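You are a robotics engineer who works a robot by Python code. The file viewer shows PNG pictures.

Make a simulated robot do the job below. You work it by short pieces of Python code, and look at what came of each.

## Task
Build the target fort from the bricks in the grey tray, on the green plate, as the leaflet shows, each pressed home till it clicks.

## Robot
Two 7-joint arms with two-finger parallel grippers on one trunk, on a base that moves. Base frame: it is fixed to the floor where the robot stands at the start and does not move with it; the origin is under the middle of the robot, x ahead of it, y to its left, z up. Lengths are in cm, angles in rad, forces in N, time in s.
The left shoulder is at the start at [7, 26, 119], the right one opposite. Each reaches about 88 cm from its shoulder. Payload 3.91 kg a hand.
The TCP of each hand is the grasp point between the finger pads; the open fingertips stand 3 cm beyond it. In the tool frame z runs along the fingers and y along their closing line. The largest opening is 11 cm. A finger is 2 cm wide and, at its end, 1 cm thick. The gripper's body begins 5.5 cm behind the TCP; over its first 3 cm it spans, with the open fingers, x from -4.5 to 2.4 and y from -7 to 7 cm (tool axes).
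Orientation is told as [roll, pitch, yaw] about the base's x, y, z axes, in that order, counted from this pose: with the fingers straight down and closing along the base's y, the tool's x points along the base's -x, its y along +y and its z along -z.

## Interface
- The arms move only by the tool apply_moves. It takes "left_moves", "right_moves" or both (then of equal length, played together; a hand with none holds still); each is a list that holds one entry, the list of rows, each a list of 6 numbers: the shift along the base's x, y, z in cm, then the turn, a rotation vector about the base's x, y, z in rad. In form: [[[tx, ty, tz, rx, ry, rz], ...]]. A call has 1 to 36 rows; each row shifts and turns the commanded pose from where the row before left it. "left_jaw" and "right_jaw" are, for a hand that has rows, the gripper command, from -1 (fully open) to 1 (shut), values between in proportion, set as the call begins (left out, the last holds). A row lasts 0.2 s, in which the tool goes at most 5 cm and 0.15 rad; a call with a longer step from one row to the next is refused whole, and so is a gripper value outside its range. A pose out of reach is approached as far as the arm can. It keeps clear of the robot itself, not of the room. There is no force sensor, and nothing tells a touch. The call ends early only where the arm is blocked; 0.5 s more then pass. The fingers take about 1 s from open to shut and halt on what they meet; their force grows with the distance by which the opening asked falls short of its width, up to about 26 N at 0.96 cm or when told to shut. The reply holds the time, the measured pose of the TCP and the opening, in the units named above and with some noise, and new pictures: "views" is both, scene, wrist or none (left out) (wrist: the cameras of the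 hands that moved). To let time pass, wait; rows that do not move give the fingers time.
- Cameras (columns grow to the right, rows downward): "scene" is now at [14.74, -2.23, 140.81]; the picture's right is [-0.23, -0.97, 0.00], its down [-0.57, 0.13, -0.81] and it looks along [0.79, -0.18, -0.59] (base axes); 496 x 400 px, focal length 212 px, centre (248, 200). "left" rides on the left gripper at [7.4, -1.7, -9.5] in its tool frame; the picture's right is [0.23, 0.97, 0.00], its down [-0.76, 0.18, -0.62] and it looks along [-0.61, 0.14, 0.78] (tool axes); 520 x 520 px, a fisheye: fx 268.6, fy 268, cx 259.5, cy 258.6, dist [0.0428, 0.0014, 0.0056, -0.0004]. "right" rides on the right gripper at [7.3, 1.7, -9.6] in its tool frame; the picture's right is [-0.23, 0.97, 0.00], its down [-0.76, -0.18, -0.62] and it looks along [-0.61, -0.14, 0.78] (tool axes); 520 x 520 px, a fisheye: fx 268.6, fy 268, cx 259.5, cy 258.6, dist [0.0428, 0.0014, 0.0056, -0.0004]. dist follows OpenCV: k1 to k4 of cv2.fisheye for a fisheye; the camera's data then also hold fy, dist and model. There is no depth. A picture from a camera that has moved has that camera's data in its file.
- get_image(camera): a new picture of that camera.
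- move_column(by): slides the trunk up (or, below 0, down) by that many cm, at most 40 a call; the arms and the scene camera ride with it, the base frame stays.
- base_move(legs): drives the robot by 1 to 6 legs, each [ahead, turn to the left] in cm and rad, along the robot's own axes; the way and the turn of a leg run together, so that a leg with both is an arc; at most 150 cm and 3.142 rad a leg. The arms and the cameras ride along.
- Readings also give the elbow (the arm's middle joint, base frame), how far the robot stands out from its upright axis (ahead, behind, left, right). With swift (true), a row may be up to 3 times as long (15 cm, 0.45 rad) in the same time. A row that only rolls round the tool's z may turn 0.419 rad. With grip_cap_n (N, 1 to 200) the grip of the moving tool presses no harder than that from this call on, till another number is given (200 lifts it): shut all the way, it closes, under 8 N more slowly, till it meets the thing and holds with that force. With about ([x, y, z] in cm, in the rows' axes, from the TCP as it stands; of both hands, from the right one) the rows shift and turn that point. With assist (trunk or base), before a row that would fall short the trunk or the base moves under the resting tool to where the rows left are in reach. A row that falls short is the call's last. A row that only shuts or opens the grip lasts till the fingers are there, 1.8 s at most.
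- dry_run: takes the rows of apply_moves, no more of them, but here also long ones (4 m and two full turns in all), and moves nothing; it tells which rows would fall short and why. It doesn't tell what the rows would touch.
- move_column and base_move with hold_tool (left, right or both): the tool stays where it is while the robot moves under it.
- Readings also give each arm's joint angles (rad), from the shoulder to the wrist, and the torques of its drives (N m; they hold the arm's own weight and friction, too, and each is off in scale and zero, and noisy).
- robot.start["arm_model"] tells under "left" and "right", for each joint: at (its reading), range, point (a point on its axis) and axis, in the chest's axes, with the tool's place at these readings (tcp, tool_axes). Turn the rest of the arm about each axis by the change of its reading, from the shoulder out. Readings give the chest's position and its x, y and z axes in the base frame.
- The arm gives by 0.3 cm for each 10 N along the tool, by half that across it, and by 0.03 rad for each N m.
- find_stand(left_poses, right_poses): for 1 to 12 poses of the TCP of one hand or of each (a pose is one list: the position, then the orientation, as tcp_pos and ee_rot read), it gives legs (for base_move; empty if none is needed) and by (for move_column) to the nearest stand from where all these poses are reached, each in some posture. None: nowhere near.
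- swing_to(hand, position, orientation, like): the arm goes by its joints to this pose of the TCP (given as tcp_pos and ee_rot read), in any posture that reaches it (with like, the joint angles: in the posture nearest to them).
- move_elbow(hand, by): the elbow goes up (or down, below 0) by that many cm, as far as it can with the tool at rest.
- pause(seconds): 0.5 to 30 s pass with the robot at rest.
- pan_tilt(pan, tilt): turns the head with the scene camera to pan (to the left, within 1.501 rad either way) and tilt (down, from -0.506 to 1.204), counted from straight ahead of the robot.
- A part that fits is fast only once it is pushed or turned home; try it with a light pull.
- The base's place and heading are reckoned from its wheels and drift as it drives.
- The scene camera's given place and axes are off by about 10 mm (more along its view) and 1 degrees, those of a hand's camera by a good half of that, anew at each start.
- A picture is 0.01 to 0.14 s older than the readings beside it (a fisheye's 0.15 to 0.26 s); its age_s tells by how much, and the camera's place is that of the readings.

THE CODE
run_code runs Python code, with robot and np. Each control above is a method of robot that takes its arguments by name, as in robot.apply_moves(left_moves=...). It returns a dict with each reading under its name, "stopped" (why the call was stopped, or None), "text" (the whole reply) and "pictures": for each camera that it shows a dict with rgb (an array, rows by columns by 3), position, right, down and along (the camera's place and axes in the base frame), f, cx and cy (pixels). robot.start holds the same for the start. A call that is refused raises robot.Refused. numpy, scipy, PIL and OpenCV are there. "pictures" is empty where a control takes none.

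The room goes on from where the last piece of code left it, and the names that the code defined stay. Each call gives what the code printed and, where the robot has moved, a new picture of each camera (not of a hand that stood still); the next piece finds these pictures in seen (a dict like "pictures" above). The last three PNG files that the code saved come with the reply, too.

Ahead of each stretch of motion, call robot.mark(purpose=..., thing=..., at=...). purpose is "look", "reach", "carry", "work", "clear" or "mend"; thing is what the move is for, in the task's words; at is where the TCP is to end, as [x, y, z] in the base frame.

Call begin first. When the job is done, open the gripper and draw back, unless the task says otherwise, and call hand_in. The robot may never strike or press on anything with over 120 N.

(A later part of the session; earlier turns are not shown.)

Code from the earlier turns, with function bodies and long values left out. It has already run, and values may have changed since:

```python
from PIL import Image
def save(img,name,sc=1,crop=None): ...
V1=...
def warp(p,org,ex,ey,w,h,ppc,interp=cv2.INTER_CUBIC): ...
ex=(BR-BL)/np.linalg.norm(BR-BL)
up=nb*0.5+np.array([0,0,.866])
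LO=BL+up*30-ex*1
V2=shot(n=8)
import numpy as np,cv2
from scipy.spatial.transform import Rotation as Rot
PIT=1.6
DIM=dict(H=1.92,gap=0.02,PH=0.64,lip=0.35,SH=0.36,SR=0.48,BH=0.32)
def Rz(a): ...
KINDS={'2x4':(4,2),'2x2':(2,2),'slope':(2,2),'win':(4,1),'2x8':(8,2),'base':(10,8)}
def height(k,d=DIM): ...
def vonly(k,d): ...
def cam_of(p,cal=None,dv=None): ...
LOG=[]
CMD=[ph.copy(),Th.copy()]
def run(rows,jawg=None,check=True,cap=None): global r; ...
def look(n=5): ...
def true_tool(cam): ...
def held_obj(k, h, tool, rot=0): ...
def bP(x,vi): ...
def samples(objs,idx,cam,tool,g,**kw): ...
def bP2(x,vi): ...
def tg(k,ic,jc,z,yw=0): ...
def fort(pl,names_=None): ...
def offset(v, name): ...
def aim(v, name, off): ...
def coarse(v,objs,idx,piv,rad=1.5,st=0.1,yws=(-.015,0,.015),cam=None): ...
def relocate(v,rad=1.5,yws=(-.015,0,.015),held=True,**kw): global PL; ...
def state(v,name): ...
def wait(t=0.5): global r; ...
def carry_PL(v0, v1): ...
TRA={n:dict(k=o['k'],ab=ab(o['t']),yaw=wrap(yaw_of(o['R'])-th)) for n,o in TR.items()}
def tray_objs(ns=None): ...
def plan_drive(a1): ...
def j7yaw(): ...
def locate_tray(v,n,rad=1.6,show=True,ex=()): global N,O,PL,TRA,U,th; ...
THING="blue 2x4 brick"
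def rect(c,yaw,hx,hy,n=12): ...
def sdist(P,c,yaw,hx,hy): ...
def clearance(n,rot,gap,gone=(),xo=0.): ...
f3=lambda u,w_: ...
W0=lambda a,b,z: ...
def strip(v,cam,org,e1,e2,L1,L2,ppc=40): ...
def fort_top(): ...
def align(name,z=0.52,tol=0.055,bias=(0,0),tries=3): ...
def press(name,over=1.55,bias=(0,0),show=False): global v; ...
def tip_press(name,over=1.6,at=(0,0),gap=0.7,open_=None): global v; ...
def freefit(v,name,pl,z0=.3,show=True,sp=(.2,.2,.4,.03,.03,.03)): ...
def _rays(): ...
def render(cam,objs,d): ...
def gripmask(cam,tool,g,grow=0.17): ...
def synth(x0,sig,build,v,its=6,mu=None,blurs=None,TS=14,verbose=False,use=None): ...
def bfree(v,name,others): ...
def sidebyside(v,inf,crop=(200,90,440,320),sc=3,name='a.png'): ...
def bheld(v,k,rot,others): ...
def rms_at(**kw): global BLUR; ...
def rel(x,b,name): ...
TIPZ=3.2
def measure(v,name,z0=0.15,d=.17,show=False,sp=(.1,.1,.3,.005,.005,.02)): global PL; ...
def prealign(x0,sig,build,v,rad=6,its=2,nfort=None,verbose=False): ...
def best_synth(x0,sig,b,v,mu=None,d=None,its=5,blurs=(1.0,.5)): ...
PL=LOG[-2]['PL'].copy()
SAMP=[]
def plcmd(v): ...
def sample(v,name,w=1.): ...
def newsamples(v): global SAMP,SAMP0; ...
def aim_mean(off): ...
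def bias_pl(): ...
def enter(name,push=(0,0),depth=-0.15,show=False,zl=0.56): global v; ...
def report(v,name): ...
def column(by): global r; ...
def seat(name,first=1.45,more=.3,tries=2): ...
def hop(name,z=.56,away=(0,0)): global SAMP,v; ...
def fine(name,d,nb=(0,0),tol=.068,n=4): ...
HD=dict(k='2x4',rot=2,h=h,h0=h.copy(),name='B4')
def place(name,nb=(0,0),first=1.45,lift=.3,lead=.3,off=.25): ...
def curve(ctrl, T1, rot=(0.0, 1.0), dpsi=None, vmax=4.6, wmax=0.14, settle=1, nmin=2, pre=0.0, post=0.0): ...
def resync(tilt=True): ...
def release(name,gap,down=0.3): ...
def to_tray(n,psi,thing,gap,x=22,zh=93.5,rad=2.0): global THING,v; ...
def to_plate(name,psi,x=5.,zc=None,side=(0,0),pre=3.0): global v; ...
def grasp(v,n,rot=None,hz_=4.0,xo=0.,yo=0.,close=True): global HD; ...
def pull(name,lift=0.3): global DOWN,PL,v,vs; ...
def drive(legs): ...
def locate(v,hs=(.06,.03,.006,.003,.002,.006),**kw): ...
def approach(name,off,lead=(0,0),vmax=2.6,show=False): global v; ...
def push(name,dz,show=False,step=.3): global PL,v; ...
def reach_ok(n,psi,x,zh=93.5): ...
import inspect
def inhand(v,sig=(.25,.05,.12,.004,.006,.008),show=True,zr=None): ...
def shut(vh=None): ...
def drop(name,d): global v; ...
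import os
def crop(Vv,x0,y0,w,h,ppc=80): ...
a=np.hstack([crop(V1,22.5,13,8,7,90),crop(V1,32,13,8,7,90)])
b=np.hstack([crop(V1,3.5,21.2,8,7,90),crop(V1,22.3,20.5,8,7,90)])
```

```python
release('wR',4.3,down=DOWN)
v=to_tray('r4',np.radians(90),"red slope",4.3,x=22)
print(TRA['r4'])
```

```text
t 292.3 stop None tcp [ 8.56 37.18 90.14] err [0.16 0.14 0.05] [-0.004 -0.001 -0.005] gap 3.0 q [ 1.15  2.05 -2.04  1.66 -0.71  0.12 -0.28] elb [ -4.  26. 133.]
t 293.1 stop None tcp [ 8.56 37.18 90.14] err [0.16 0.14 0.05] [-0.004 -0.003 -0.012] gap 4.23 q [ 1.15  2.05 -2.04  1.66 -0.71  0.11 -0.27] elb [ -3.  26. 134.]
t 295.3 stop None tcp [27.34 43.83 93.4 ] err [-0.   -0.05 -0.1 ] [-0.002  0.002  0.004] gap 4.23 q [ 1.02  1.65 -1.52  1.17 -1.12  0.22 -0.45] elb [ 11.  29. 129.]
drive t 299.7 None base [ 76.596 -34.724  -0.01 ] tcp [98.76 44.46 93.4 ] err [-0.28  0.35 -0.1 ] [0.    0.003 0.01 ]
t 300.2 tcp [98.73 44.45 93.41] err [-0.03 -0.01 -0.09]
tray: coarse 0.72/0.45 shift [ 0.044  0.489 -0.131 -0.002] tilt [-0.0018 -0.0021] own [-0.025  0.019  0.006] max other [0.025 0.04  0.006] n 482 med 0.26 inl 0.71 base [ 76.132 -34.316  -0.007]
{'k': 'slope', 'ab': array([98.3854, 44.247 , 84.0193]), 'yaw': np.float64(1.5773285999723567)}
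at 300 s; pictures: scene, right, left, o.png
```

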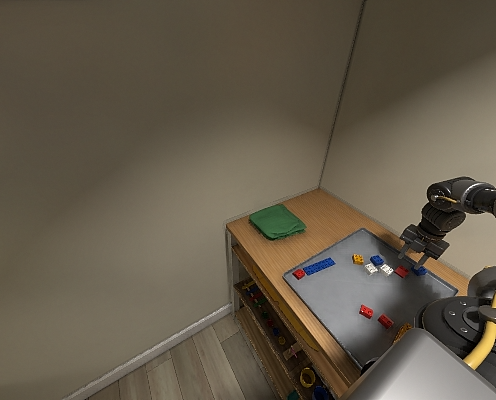

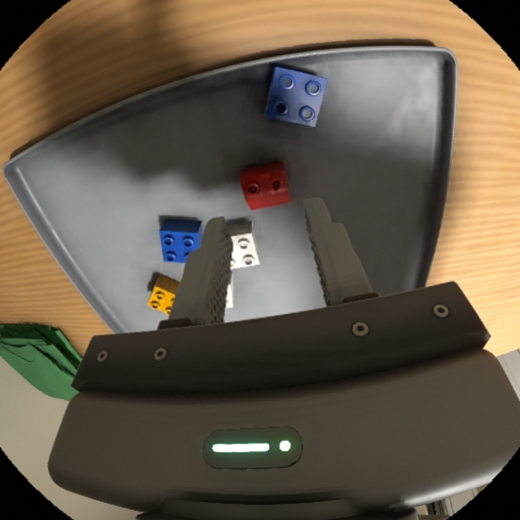

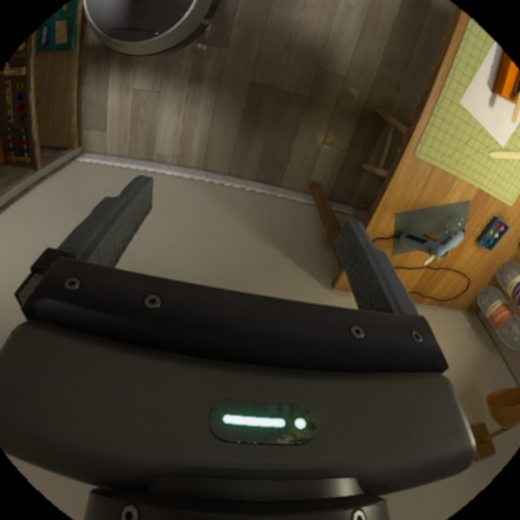

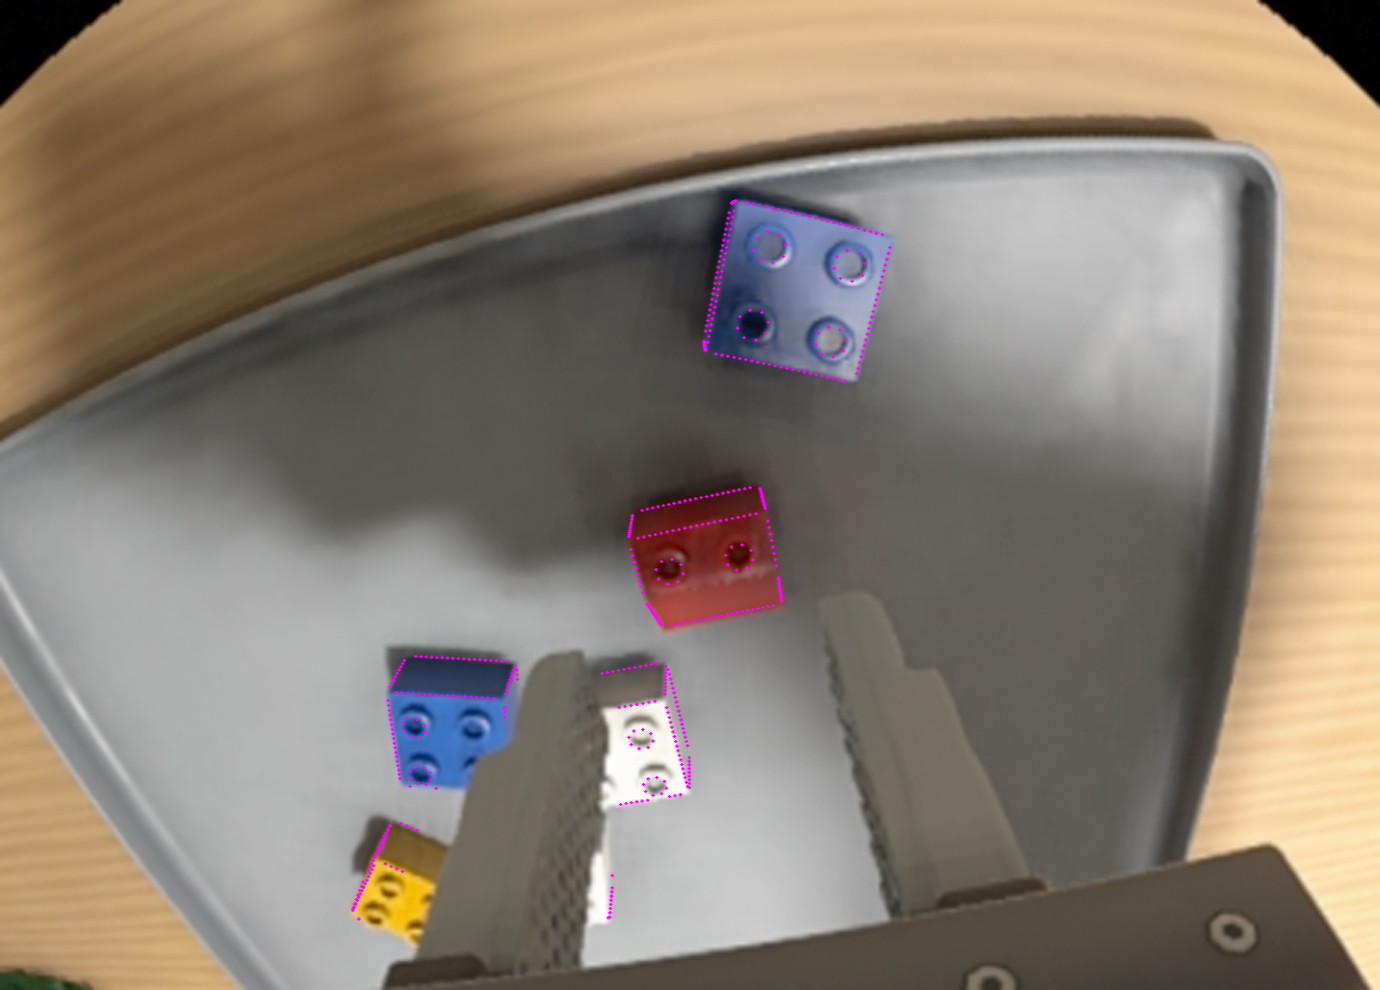

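```python
v=grasp(v,'r4',0,hz_=3.72,xo=-0.1)
```

```text
grasp shift [-0.22  0.2  -5.67] turn -0.009 rot 0
t 301.4 stop None tcp [98.27 44.52 87.87] err [-0.1  -0.04  0.04] [-0.001  0.001  0.008] gap 4.23 q [ 0.92  1.57 -1.64  1.13 -0.9   0.29 -0.36] elb [ 84.  30. 127.]
t 302.3 stop None tcp [98.25 44.51 87.88] err [-0.12 -0.04  0.05] [-0.001  0.001  0.008] gap 3.1 q [ 0.92  1.57 -1.64  1.13 -0.9   0.29 -0.36] elb [ 84.  30. 127.]
in hand: by readings 3.856 edges [-0.196 -0.038  3.805 -0.    -0.001 -0.001] sd z 0.083 n 77 med 0.34 inl 0.68 | render [-0.218 -0.037  3.855  0.    -0.012 -0.004] rms 0.039 gap 3.1
at 302 s; pictures: scene, right, h.png
```

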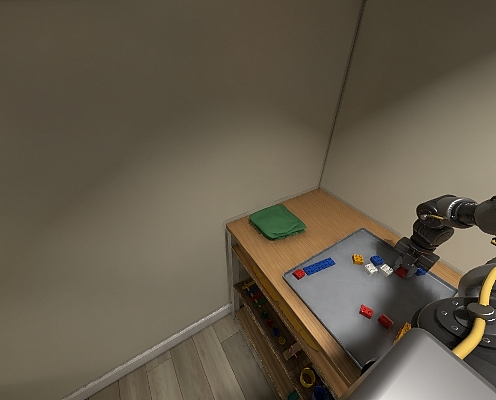

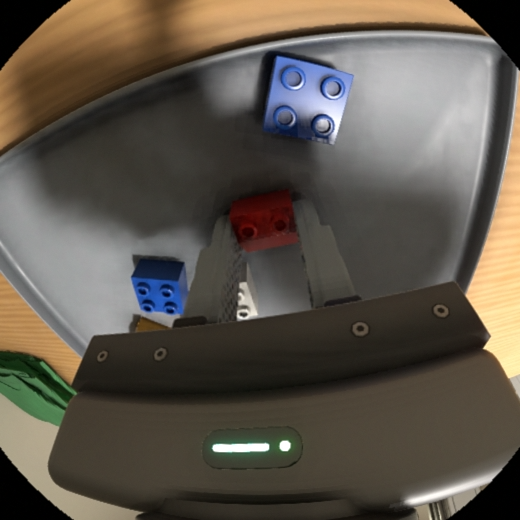

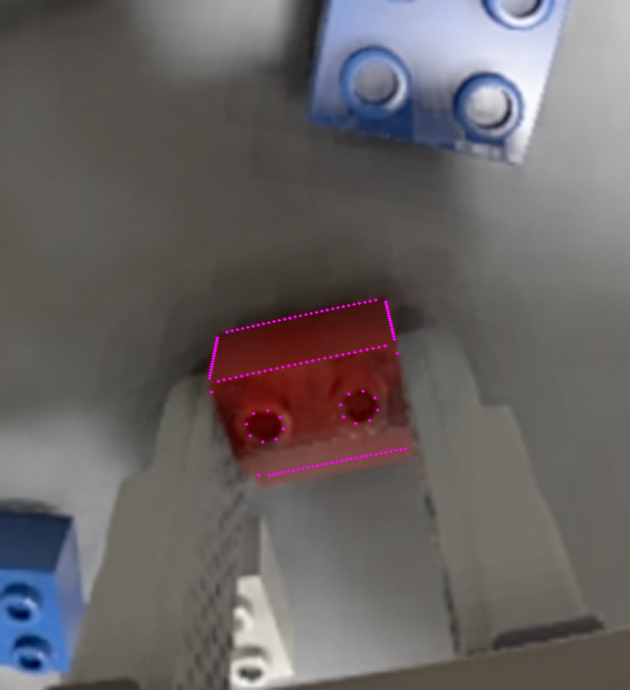

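```python
DIM['ridge']=0.
def verts(k,d=DIM):
    nx,ny=KINDS[k];hx=nx*PIT/2-d['gap'];hy=ny*PIT/2-d['gap'];h=height(k,d)
    prof=[(-hx,0),(hx,0),(hx,d['lip']),(d.get('ridge',0.),h),(-hx,h)] if k=='slope' else [(-hx,0),(hx,0),(hx,h),(-hx,h)]
    return prof,hy
print(vonly.__globals__ is globals())
vh=LOG[-2];vg=LOG[-1]
def fitslope(vv,o0,tool,g,lip,sig=(.1,.1,.05,.02),cam=None):
    DIM['lip']=lip
    def b(x,vi): return cam,[dict(k='slope',t=o0['t']+x[:3],R=Rz(x[3])@o0['R'])],[0],DIM,tool,g
    x,inf=synth(np.zeros(4),sig,b,vv,its=4,blurs=[.7]);return x,inf
camg=cam_of(vg);toolg=true_tool(camg);og=held_obj('slope',HD['h'],toolg,HD['rot'])
ims=[]
for lip in (.3,.4,.48,.56,.64,.72,.8):
    x1,i1=fitslope(vh,vh['obj'],vh['tool'],vh['g'],lip,cam=vh['cam']);x2,i2=fitslope(vg,og,toolg,vg['g']+.1,lip,cam=camg,sig=(.1,.1,.02,.02))
    print(lip,x1.round(3),'%.4f'%i1['rms'],x2.round(3),'%.4f'%i2['rms'])
DIM['lip']=.3
```

```text
True
0.3 [ 0.032 -0.04   0.017  0.001] 0.0572 [ 0.002 -0.013  0.02   0.002] 0.0389
0.4 [ 0.024 -0.031  0.048 -0.   ] 0.0569 [ 0.003 -0.012  0.019  0.002] 0.0383
0.48 [ 0.016 -0.033  0.066  0.008] 0.0554 [ 0.003 -0.011  0.02   0.001] 0.0385
0.56 [ 0.024 -0.046  0.049  0.011] 0.0541 [ 0.002 -0.014  0.027  0.003] 0.0380
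0.64 [ 0.03  -0.054  0.015  0.012] 0.0510 [ 0.002 -0.017  0.016  0.006] 0.0374
0.72 [ 0.034 -0.053 -0.035  0.011] 0.0516 [ 0.004 -0.013 -0.012  0.005] 0.0389
0.8 [ 0.032 -0.047 -0.069  0.011] 0.0535 [ 0.004 -0.013 -0.006  0.004] 0.0403
at 302 s; pictures: none, as the robot has not moved
```

```python
for rd in (-.15,0,.15,.3):
    DIM['ridge']=rd
    x1,i1=fitslope(vh,vh['obj'],vh['tool'],vh['g'],.64,cam=vh['cam']);x2,i2=fitslope(vg,og,toolg,vg['g']+.1,.64,cam=camg,sig=(.1,.1,.02,.02))
    print(rd,x1.round(3),'%.4f'%i1['rms'],x2.round(3),'%.4f'%i2['rms'])
DIM['ridge']=0.;DIM['lip']=.64
inhand(v,zr=3.856)
```

```text
-0.15 [ 0.034 -0.058  0.026  0.01 ] 0.0518 [ 0.001 -0.018  0.016  0.007] 0.0384
0 [ 0.03  -0.054  0.015  0.012] 0.0510 [ 0.002 -0.017  0.016  0.006] 0.0374
0.15 [ 0.027 -0.055  0.01   0.012] 0.0519 [ 0.001 -0.02   0.015  0.008] 0.0379
0.3 [ 0.026 -0.053  0.01   0.01 ] 0.0520 [ 0.002 -0.019  0.021  0.005] 0.0383
in hand: by readings 3.856 edges [-0.227 -0.044  3.839  0.    -0.011 -0.005] sd z 0.065 n 108 med 0.21 inl 0.80 | render [-0.213 -0.034  3.859  0.    -0.01  -0.008] rms 0.037 gap 3.1
at 302 s; pictures: h.png
```

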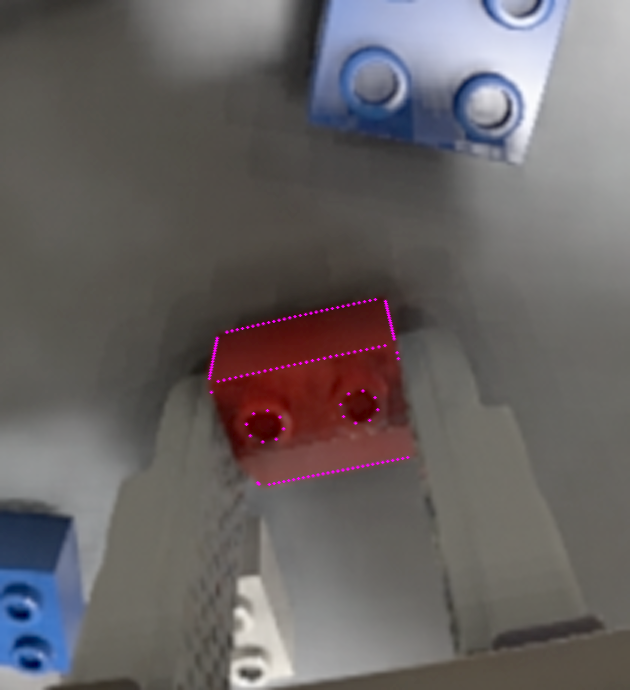

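```python
v=to_plate('rL',np.pi/2)
```

```text
t 304.6 stop None tcp [80.9  38.53 96.46] err [ 0.19  0.11 -0.16] [-0.003 -0.001  0.   ] gap 3.1 q [ 1.09  2.13 -1.79  1.72 -0.92  0.16 -0.3 ] elb [ 66.  25. 137.]
drive t 308.5 None base [ 13.036 -34.004   0.001] tcp [18.84 38.55 96.6 ] err [ 0.42  0.57 -0.02] [-0.003 -0.002  0.006]
t 309.1 tcp [18.89 38.55 96.6 ] err [ 0.46  0.6  -0.02]
coarse [ 0.4 -1. ] 0 score 0.81 next 0.59
  locate: plate [12.95 40.19 84.31] -0.091 tilt [ 0.002 -0.004] held [-0.223 -0.042  3.859 -0.    -0.013 -0.009] studs 45 0.39 rms 0.0572 step 0.000
  offset [-1.018 -0.832  4.461] yaw 0.0199 tilt [0.0044 0.01  ] | cmd-true z 0.15 torq [-3.61, 11.17, 5.82, -1.36, -0.11, -0.13, -0.01]
at 309 s; pictures: scene, right, left, o.png
```

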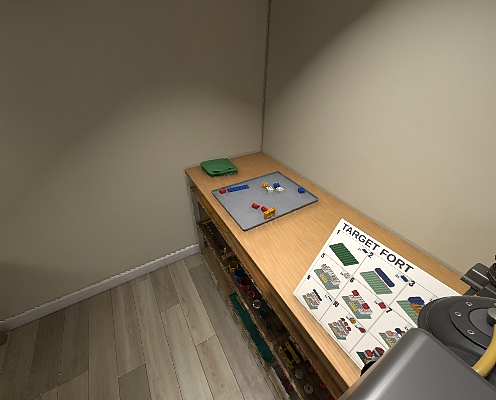

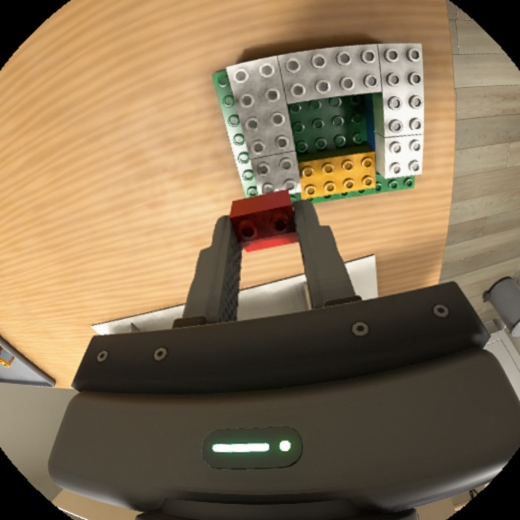

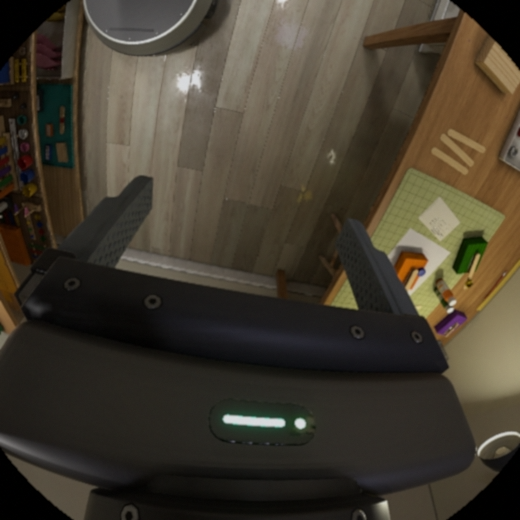

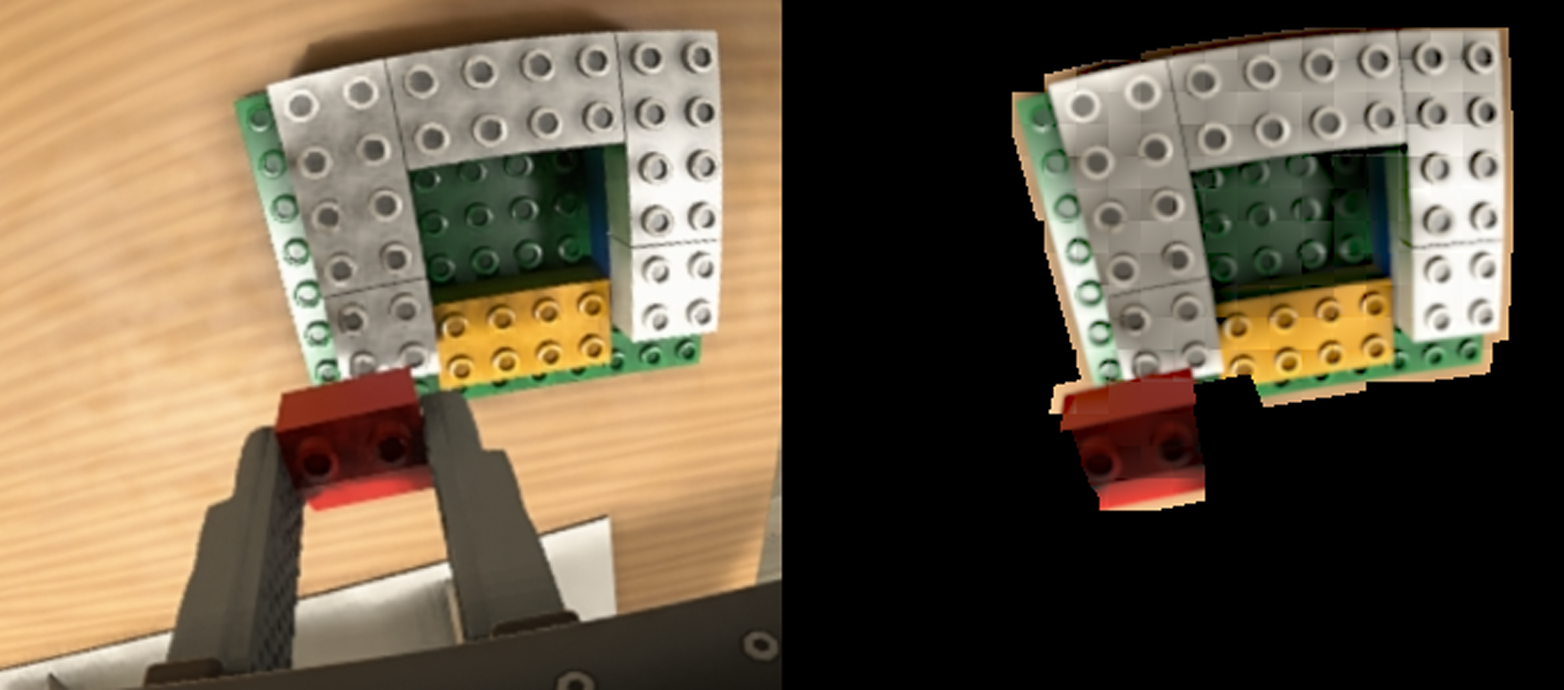

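```python
ok=place('rL',first=1.0);print(ok)
```

```text
samples [([1.018, 0.832, -4.461], -0.0199)]
t 310.2 stop None tcp [17.81 39.26 92.77] err [-0.02 -0.02 -0.  ] [-0.003 -0.001  0.004] gap 3.1 q [ 1.15  2.08 -1.95  1.64 -0.81  0.15 -0.32] elb [  5.  26. 135.]
  locate: plate [13.03 40.16 84.5 ] -0.091 tilt [ 0.    -0.004] held [-0.234 -0.033  3.857 -0.002 -0.015 -0.008] studs 31 0.25 rms 0.0570 step 0.000
  samples [([1.018, 0.832, -4.461], -0.0199), ([0.929, 0.795, -4.457], -0.0213)]
  >> rL: off [0.094 0.035 0.646] yaw 0.0014 tilt [0.003 0.011] | give 0.02 J2 10.7 | grip z 3.857
t 310.9 stop None tcp [17.83 39.29 92.65] err [-0.03 -0.09 -0.04] [-0.003 -0.001  0.005] gap 3.1 q [ 1.15  2.08 -1.95  1.64 -0.81  0.15 -0.32] elb [  5.  26. 135.]
  locate: plate [13.01 40.03 84.36] -0.092 tilt [ 0.001 -0.007] held [-0.233 -0.029  3.858 -0.002 -0.015 -0.007] studs 31 0.25 rms 0.0563 step 0.000
  samples [([1.018, 0.832, -4.461], -0.0199), ([0.929, 0.795, -4.457], -0.0213), ([0.893, 0.879, -4.458], -0.0216)]
  >> rL: off [ 0.065 -0.071  0.559] yaw 0.0008 tilt [0.003 0.011] | give -0.07 J2 9.9 | grip z 3.858
t 311.6 stop None tcp [17.99 39.32 92.56] err [ 0.07 -0.01 -0.13] [-0.003 -0.001  0.005] gap 3.1 q [ 1.15  2.08 -1.95  1.64 -0.81  0.15 -0.32] elb [  5.  26. 135.]
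  locate: plate [12.93 40.15 84.51] -0.091 tilt [ 0.003 -0.004] held [-0.237 -0.04   3.858 -0.001 -0.015 -0.008] studs 32 0.35 rms 0.0581 step 0.000
  samples [([1.018, 0.832, -4.461], -0.0199), ([0.929, 0.795, -4.457], -0.0213), ([0.893, 0.879, -4.458], -0.0216), ([0.984, 0.849, -4.422], -0.0226)]
  >> rL: off [-0.059 -0.006  0.524] yaw 0.0014 tilt [0.003 0.012] | give -0.06 J2 10.3 | grip z 3.858
column t 312.4 None chest 129.26 -> 128.86 [-79.7, 14.3] tcp [18.04 39.1  92.38] err [-0.01  0.2   0.25]
  locate: plate [13.03 40.15 84.22] -0.09 tilt [ 0.004 -0.006] held [-0.235 -0.044  3.859  0.    -0.015 -0.007] studs 32 0.30 rms 0.0582 step 0.000
  >> rL: off [-0.064 -0.025  0.241] yaw 0.0015 tilt [0.005 0.012] | give 0.12 J2 8.1 | grip z 3.859
t 313.6 stop None tcp [17.96 39.23 92.29] err [-0.01  0.05  1.16] [-0.012 -0.01   0.005] gap 3.1 q [ 1.16  2.08 -1.96  1.63 -0.81  0.14 -0.32] elb [  5.  26. 134.]
  locate: plate [13.01 40.04 84.37] -0.09 tilt [ 0.003 -0.004] held [-0.133 -0.021  3.638  0.002 -0.033 -0.005] studs 32 0.33 rms 0.0576 step 0.002
  >> rL: off [-0.038  0.085  0.414] yaw -0.0008 tilt [0.011 0.021] | give 1.13 J2 3.6 | grip z 3.638
False
at 314 s; pictures: scene, right, left
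```

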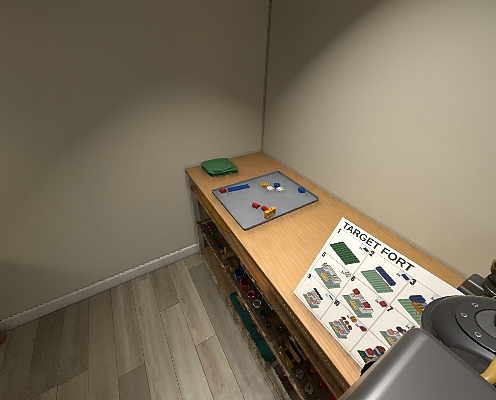

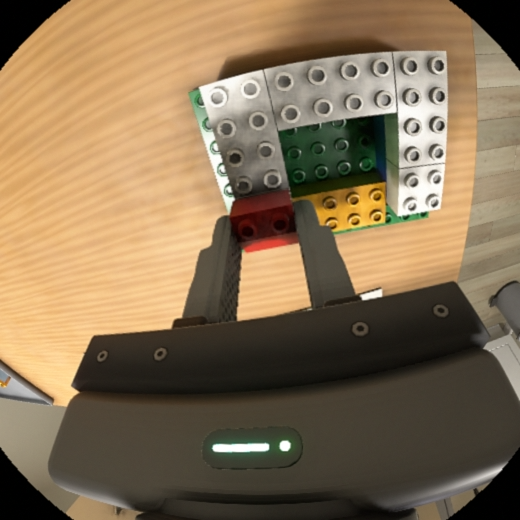

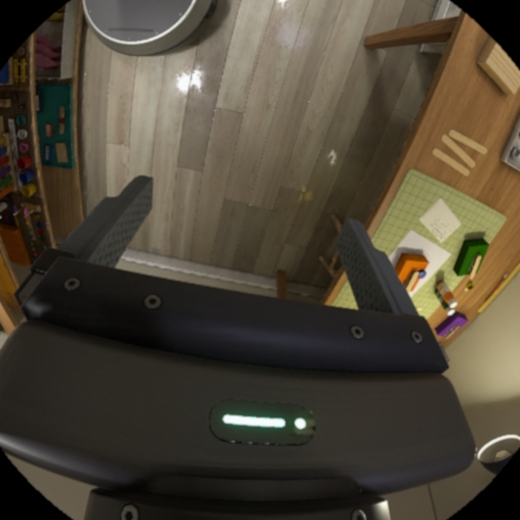

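```python
hk=HD['h'].copy();h0k=HD['h0'].copy();PLk=PL.copy()
for q in LOG[-6:]:
    qq=dict(q);PL=q['PL'].copy();HD['h']=np.array([-.233,-.035,3.858,0,-.015,-.007]);HD['h0']=HD['h'].copy()
    qq=locate(qq,hs=(.1,.03,.2,.005,.008,.006),quiet=True);qq=locate(qq,hs=(.1,.03,.2,.005,.008,.006),quiet=True)
    d=offset(qq,'rL')[0]
    print(q['r']['t'],'held',HD['h'].round(3),'off',d.round(3),'tool over seat',(qq['tool'][0][2]-PL[2]-3.84).round(3),'read',q['read'][0][2].round(2))
HD['h']=hk;HD['h0']=h0k;PL=PLk
save(np.hstack([q['rgb'][160:270,205:325] for q in LOG[-3:]]),'a.png',4.3)
```

```text
309.1 held [-0.128 -0.025  3.705  0.001 -0.009 -0.008] off [-1.001 -0.736  4.617] tool over seat 8.321 read 96.6
310.2 held [-0.155 -0.029  3.72   0.002 -0.016 -0.008] off [0.065 0.078 0.748] tool over seat 4.469 read 92.77
310.9 held [-0.159 -0.028  3.726  0.002 -0.016 -0.006] off [ 0.033 -0.034  0.656] tool over seat 4.383 read 92.65
311.6 held [-0.155 -0.024  3.721  0.001 -0.015 -0.007] off [-0.075  0.04   0.626] tool over seat 4.348 read 92.56
312.4 held [-0.159 -0.042  3.726  0.003 -0.017 -0.006] off [-0.095  0.015  0.34 ] tool over seat 4.066 read 92.38
313.6 held [-0.143 -0.024  3.652  0.002 -0.034 -0.005] off [-0.075  0.04   0.365] tool over seat 4.018 read 92.29
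at 314 s; pictures: a.png
```

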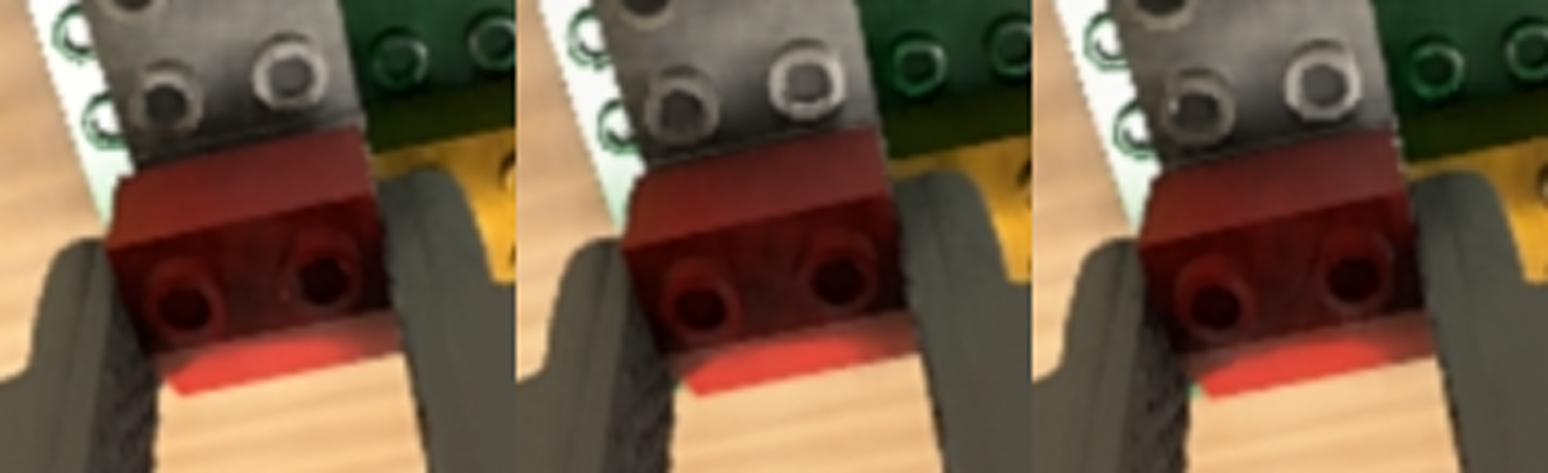

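```python
robot.mark(purpose="mend",thing=THING,at=[float(x) for x in CMD[0]+[0,0,1.3]])
# redo the samples with the better grip depth
hN=np.array([-.15,-.028,3.69,0,-.015,-.006])
S=[]
for q,w in zip(LOG[-5:-2],(1,1,1)):
    qq=dict(q);PL=q['PL'].copy();HD['h']=np.array([-.157,-.028,3.722,0,-.015,-.007]);HD['h0']=HD['h'].copy();qq=locate(qq,quiet=True);S.append(qq)
newsamples(S[0])
HD['h']=np.array([-.147,-.027,3.67,0,-.02,-.006])
for qq in S: sample(qq,'rL',.7)
PL=PLk.copy();HD['h0']=HD['h'].copy()
p,T=aim_mean(bias_pl()+[0,0,.6]);dl=p-CMD[0];print(dl, Rz(PL[3]).T@dl)
rows=[[0,0,float(dl[2]/2),0,0,0]]*2+[[float(dl[0]),float(dl[1]),0,0,0,0]]
run(rows+[[0.]*6]*2,check=False)
v=locate(look(),hs=(.1,.03,.2,.005,.01,.006));v=locate(v,hs=(.1,.03,.2,.005,.01,.006),show=True);d=report(v,'rL')
```

```text
samples [([-0.068, -0.086, -0.798], 0.0004)]
  samples [([-0.068, -0.086, -0.798], 0.0004), ([-0.099, -0.001, -0.799], -0.0007)]
  samples [([-0.068, -0.086, -0.798], 0.0004), ([-0.099, -0.001, -0.799], -0.0007), ([-0.02, -0.035, -0.764], -0.001)]
[-0.0453  0.0767  1.4185] [ 0.0011 -0.0891  1.4185]
t 314.9 stop None tcp [18.   39.25 92.52] err [ 0.09 -0.01 -0.03] [-0.003 -0.002  0.006] gap 3.1 q [ 1.15  2.08 -1.94  1.64 -0.82  0.15 -0.32] elb [  5.  26. 134.]
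  locate: plate [13.04 40.16 84.25] -0.091 tilt [ 0.001 -0.004] held [-0.13  -0.026  3.615  0.003 -0.037 -0.002] studs 34 0.26 rms 0.0576 step 0.002
  locate: plate [13.04 40.16 84.25] -0.091 tilt [ 0.001 -0.004] held [-0.13  -0.026  3.616  0.003 -0.037 -0.002] studs 34 0.26 rms 0.0576 step 0.001
  >> rL: off [-0.091  0.031  0.682] yaw -0.0039 tilt [0.009 0.034] | give -0.11 J2 10.3 | grip z 3.616
at 315 s; pictures: scene, left, o.png
```

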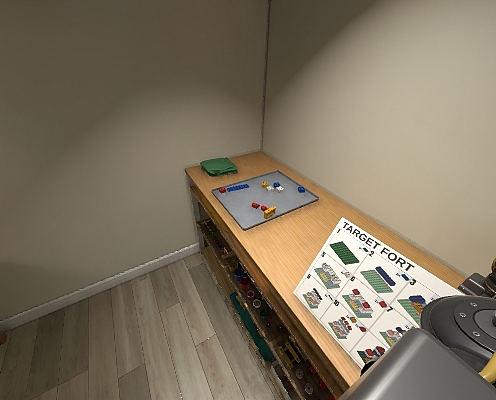

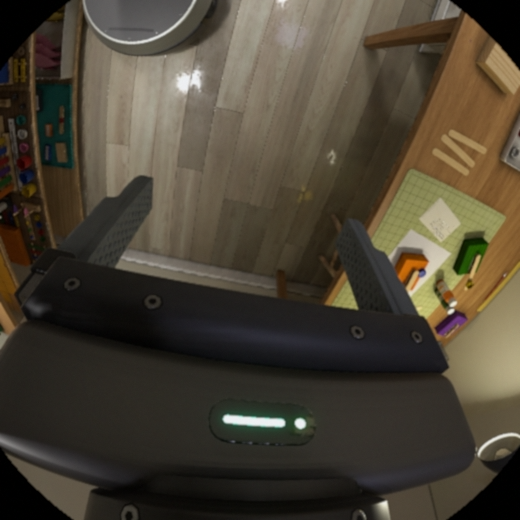

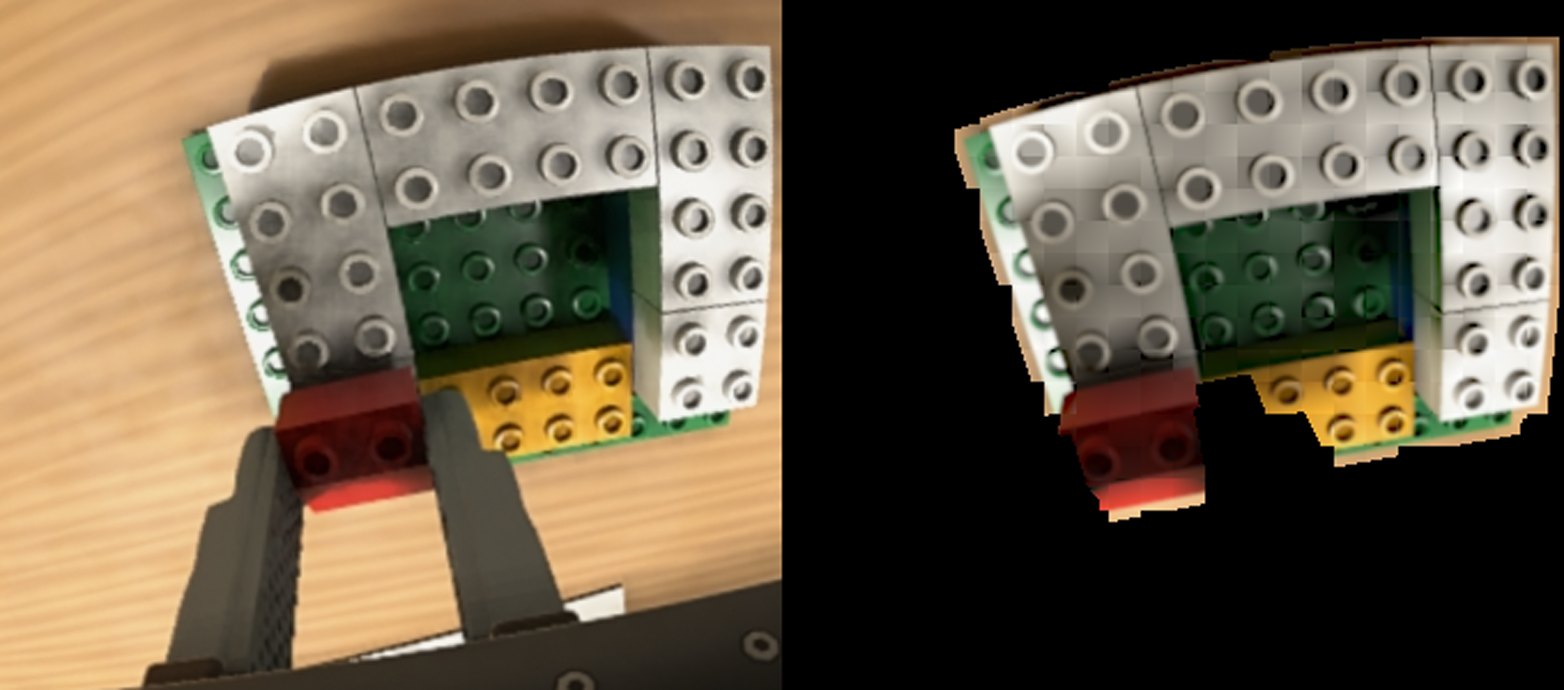

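```python
HD['h']=np.array([-.145,-.026,3.645,0.002,-.035,-.003]);HD['h0']=HD['h'].copy()
v=locate(v);d=report(v,'rL')
def nudge(name,sh,rv=(0,0,0)):
    # shift the held piece (plate axes) and turn it about its bottom centre
    global v
    Rp=Rz(PL[3]);rvb=Rp@np.array(rv,float);arm=CMD[1]@HD['h'][:3];dl=Rp@np.array(sh,float)+arm-Rot.from_rotvec(rvb).as_matrix()@arm
    run([[float(q) for q in np.r_[dl,rvb]]]+[[0.]*6]*2,check=False)
    v=locate(look());return report(v,name)
d=nudge('rL',[.075,-.5*d[1],.57-d[2]],[.02,0,.002])
```

```text
locate: plate [13.04 40.16 84.25] -0.091 tilt [ 0.001 -0.004] held [-0.147 -0.031  3.643  0.003 -0.037 -0.001] studs 34 0.26 rms 0.0576 step 0.000
  >> rL: off [-0.096  0.015  0.654] yaw -0.0047 tilt [0.009 0.034] | give -0.11 J2 10.3 | grip z 3.643
t 315.5 stop None tcp [17.96 39.12 92.58] err [0.08 0.03 0.11] [-0.003 -0.     0.003] gap 3.1 q [ 1.15  2.09 -1.94  1.66 -0.82  0.12 -0.31] elb [  5.  26. 135.]
  locate: plate [13.1  40.13 84.29] -0.091 tilt [ 0.002 -0.004] held [-0.145 -0.032  3.644  0.004 -0.037 -0.002] studs 31 0.25 rms 0.0566 step 0.000
  >> rL: off [0.017 0.013 0.645] yaw -0.0041 tilt [0.009 0.014] | give 0.02 J2 10.3 | grip z 3.644
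at 316 s; pictures: scene
```

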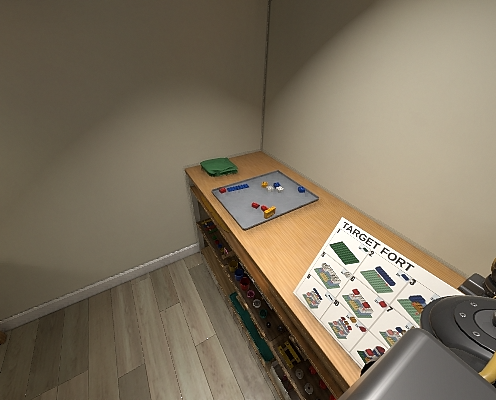

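```python
d,ok=drop('rL',d);print(ok,'tool over seat',v['tool'][0][2]-PL[2]-3.84)
```

```text
column t 316.3 None chest 128.75 -> 128.04 [-79.0, 15.0] tcp [17.92 39.03 92.13] err [0.   0.08 0.34]
  locate: plate [12.96 40.15 84.3 ] -0.092 tilt [ 0.002 -0.006] held [-0.142 -0.028  3.645  0.003 -0.036 -0.004] studs 31 0.34 rms 0.0570 step 0.000
  >> rL: off [ 0.001 -0.049  0.264] yaw -0.0012 tilt [0.011 0.01 ] | give 0.28 J2 8.7 | grip z 3.645
True tool over seat 3.875745288987165
at 316 s; pictures: scene, right, left
```

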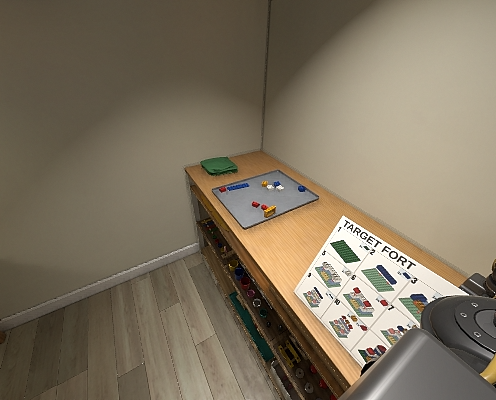

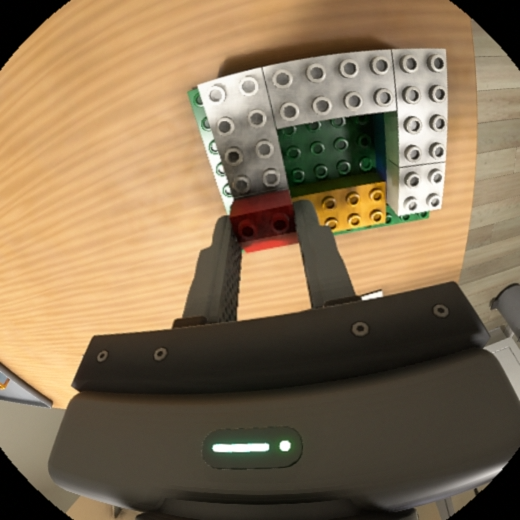

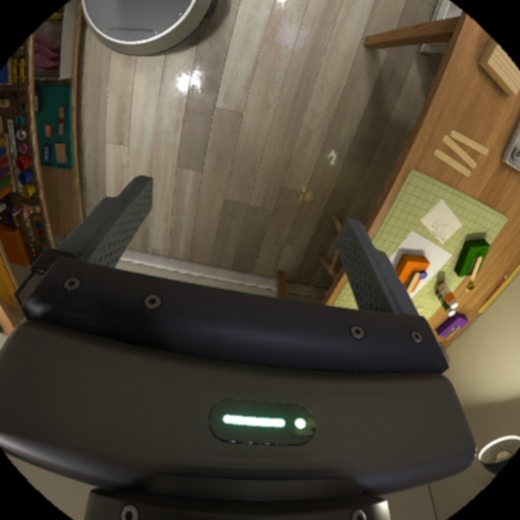

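```python
def seat(name,first=1.45,more=.3,tries=2,zmin=TIPZ+.3):
    d=push(name,first)
    while d[2]>.12 and tries and HD['h'][2]>zmin and d[2]<.33:
        d=push(name,more);tries-=1
    return d[2]<.12
ok=seat('rL',.95);print(ok)
if ok: ok=pull('rL');print(ok)
```

```text
t 317.6 stop None tcp [17.77 39.11 91.86] err [-0.08 -0.07  1.02] [-0.008 -0.005  0.005] gap 3.1 q [ 1.16  2.09 -1.95  1.66 -0.81  0.11 -0.31] elb [  5.  26. 134.]
  locate: plate [13.01 40.13 84.35] -0.092 tilt [ 0.003 -0.005] held [-0.126 -0.031  3.69   0.002 -0.025 -0.005] studs 31 0.31 rms 0.0574 step 0.016
  >> rL: off [-0.004 -0.031 -0.061] yaw -0.0013 tilt [ 0.01  -0.004] | give 0.98 J2 4.6 | grip z 3.690
True
t 319.0 stop None tcp [17.82 39.25 92.15] err [ 0.04 -0.16  0.03] [-0.001 -0.001  0.004] gap 3.09 q [ 1.15  2.1  -1.93  1.67 -0.82  0.12 -0.31] elb [  5.  26. 134.]
  locate: plate [12.94 40.17 84.73] -0.093 tilt [-0.007 -0.005] held [-0.121 -0.03   3.691  0.003 -0.023 -0.004] studs 33 0.34 rms 0.0576 step 0.001
  >> rL: off [-0.004 -0.02  -0.058] yaw -0.0011 tilt [ 0.004 -0.005] | give 0.04 J2 10.4 | grip z 3.691
  pull: hand rose 0.34, piece over its seat -0.058
True
at 319 s; pictures: scene
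```

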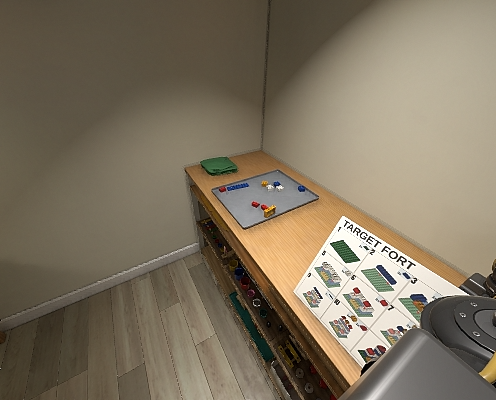

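```python
rows=[[0,0,4,0,0,0],[0,0,0,0,0,-np.pi-.03],[0,0,-5,0,0,0]]
print(robot.dry_run(right_moves=[rows])['text'][:300])
for x in (22,26,30): print(x,reach_ok('r3',np.radians(91),x))
def fitdepth(v,sz=.12):
    for _ in range(2): v=locate(v,hs=(.1,.03,sz,.004,.004,.008),quiet=True)
    HD['h0']=HD['h'].copy();print('  grip depth',HD['h'].round(3));return v
src=inspect.getsource(to_plate).replace("v=relocate(look(),rad=2.2,show=True);","v=fitdepth(relocate(look(),rad=2.2,show=True));");exec(src);TO_PLATE_SRC=src
def approach(name,off,lead=(0,0),vmax=2.6,show=False):
    global v,SAMP
    newsamples(v);sample(v,name,0.5);v0=v
    p,T=aim(v,name,np.array(off)+bias_pl());dz=CMD[0][2]-p[2];ld=Rz(PL[3])@np.r_[lead,0]
    run(curve([p+ld*1.6+[0,0,dz*.95],p+ld*1.6+[0,0,dz*.6],p+ld*.8+[0,0,dz*.2],p],T,rot=(0,.5),vmax=vmax,settle=2,nmin=1))
    v=fitdepth(locate(look(),show=show),.05);SAMP=[];sample(v0,name,0.5);sample(v,name);return report(v,name)
```

```text
every row is in reach
22 every row is in reach
26 every row is in reach
30 every row is in reach
at 319 s; pictures: scene
```

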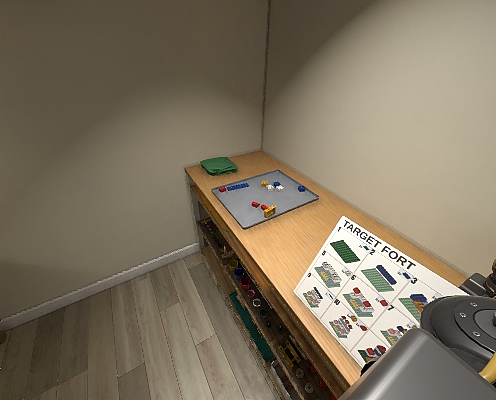

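```python
print(reach_ok('r2',np.radians(111),26))
release('rL',3.95,down=DOWN)
v=to_tray('r2',np.radians(111),"red slope",3.95,x=26)
print(TRA['r2'],TRA['r3'],clearance('r2',0,3.95))
```

```text
every row is in reach
t 319.6 stop None tcp [17.9  39.1  91.93] err [0.02 0.01 0.17] [-0.003 -0.003  0.004] gap 3.09 q [ 1.15  2.09 -1.94  1.66 -0.82  0.12 -0.31] elb [  5.  26. 134.]
t 320.4 stop None tcp [17.91 39.09 91.72] err [ 0.02  0.02 -0.04] [-0.003 -0.003  0.004] gap 3.96 q [ 1.15  2.09 -1.94  1.66 -0.81  0.12 -0.31] elb [  5.  26. 134.]
t 322.3 stop None tcp [37.05 36.04 95.56] err [-0.01  0.03  0.18] [-0.001  0.003 -0.003] gap 3.96 q [ 0.97  1.78 -1.39  1.65 -1.16  0.09 -0.46] elb [ 17.  29. 131.]
drive t 325.5 None base [ 70.865 -34.255  -0.002] tcp [95.02 35.88 95.38] err [ 0.29  0.22 -0.  ] [-0.002  0.003 -0.005]
t 327.0 stop None tcp [96.62 20.48 93.35] err [-0.09 -0.28 -0.15] [-0.001 -0.    -0.008] gap 3.96 q [ 0.94  1.69 -1.36  2.16 -1.18 -0.17  0.09] elb [ 77.  30. 129.]
tray: coarse 0.89/0.66 shift [ 0.134 -0.607 -0.032 -0.002] tilt [-0.0028 -0.0004] own [ 0.022  0.019 -0.   ] max other [0.022 0.034 0.008] n 727 med 0.20 inl 0.88 base [ 70.942 -34.78    0.   ]
{'k': 'slope', 'ab': array([96.8901, 20.2986, 84.1179]), 'yaw': np.float64(-1.2015686985118155)} {'k': 'slope', 'ab': array([91.9339, 22.7231, 84.1179]), 'yaw': np.float64(-1.562913748057861)} (0.46, 'r3')
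at 327 s; pictures: scene, right, left, o.png
```

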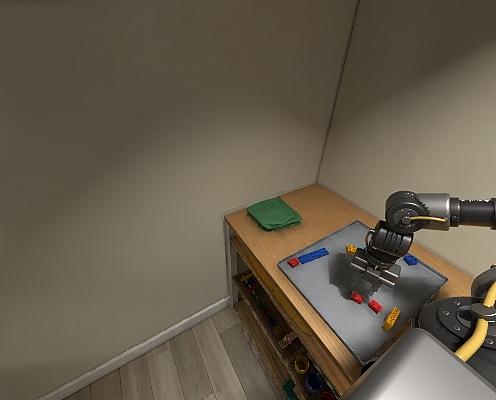

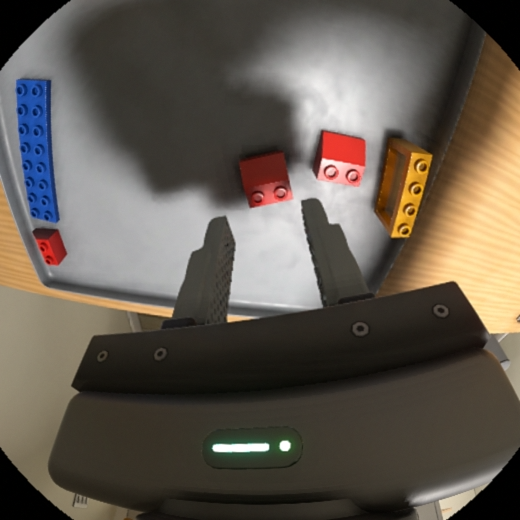

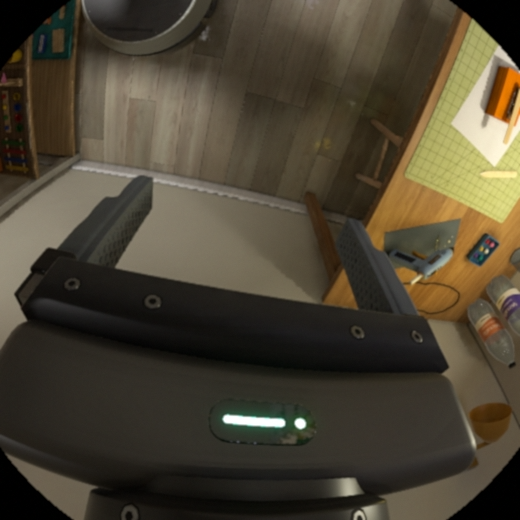

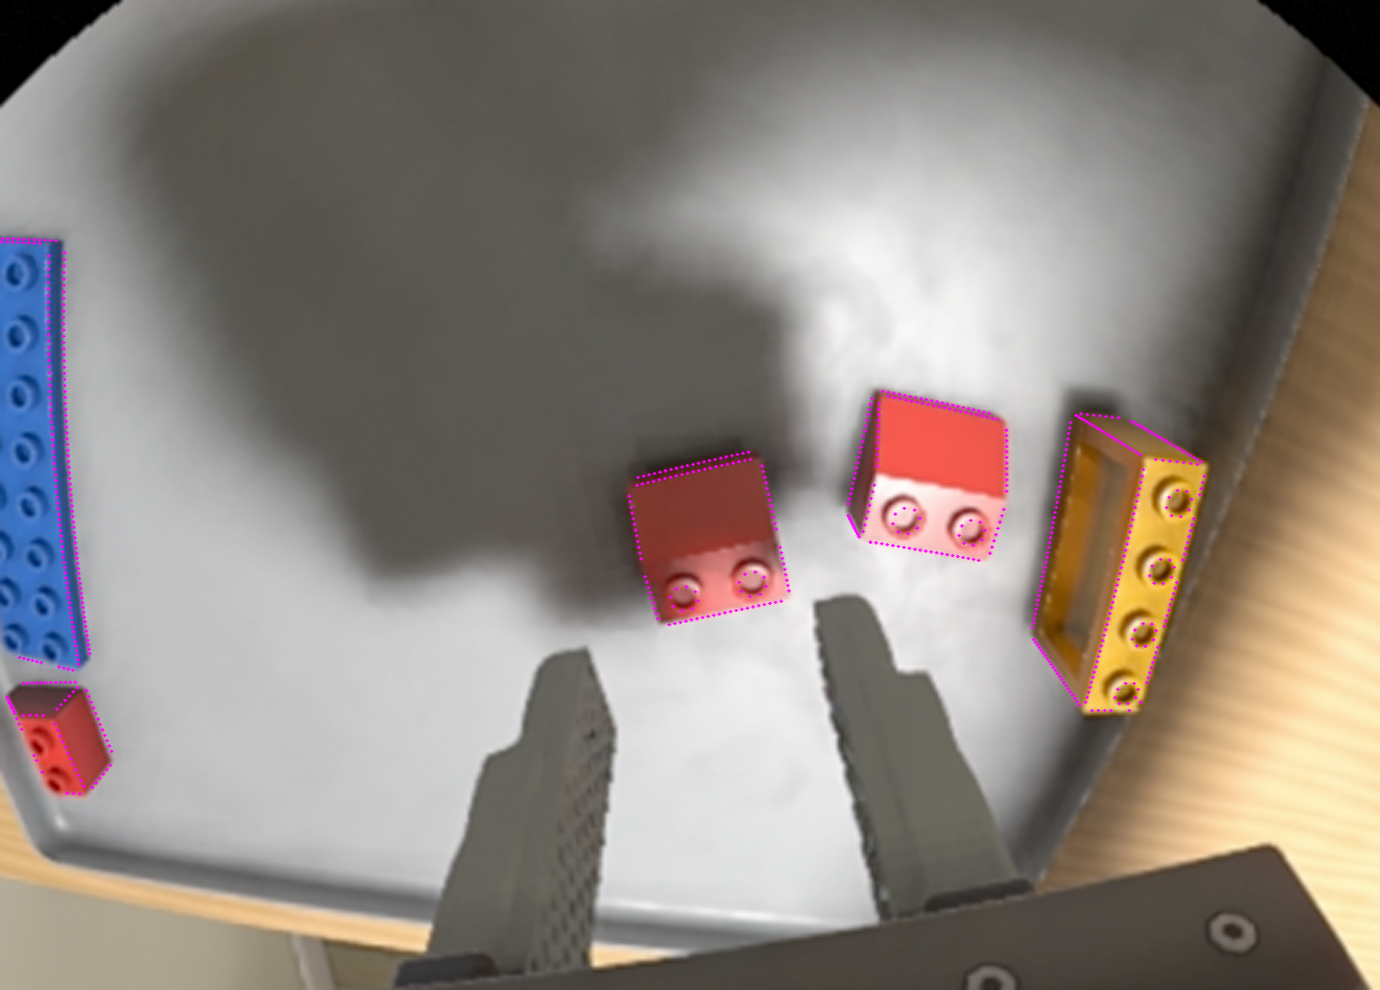

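```python
vwin=v
v=grasp(v,'r2',0,hz_=3.75,xo=0.15)
```

```text
grasp shift [ 0.14 -0.39 -5.6 ] turn 0.007 rot 2
t 328.2 stop None tcp [96.89 20.26 87.63] err [-0.01 -0.17 -0.27] [ 0.     0.004 -0.006] gap 3.96 q [ 0.84  1.62 -1.47  2.05 -1.   -0.24 -0.  ] elb [ 80.  29. 127.]
t 329.0 stop None tcp [96.86 20.25 87.85] err [-0.04 -0.18 -0.05] [ 0.     0.004 -0.006] gap 3.09 q [ 0.85  1.62 -1.47  2.05 -1.   -0.24 -0.  ] elb [ 79.  29. 127.]
in hand: by readings 3.736 edges [ 0.046 -0.023  3.83  -0.    -0.    -0.   ] sd z 0.052 n 98 med 0.18 inl 0.84 | render [ 0.05  -0.025  3.804 -0.    -0.011  0.003] rms 0.041 gap 3.09
at 329 s; pictures: scene, right, h.png
```

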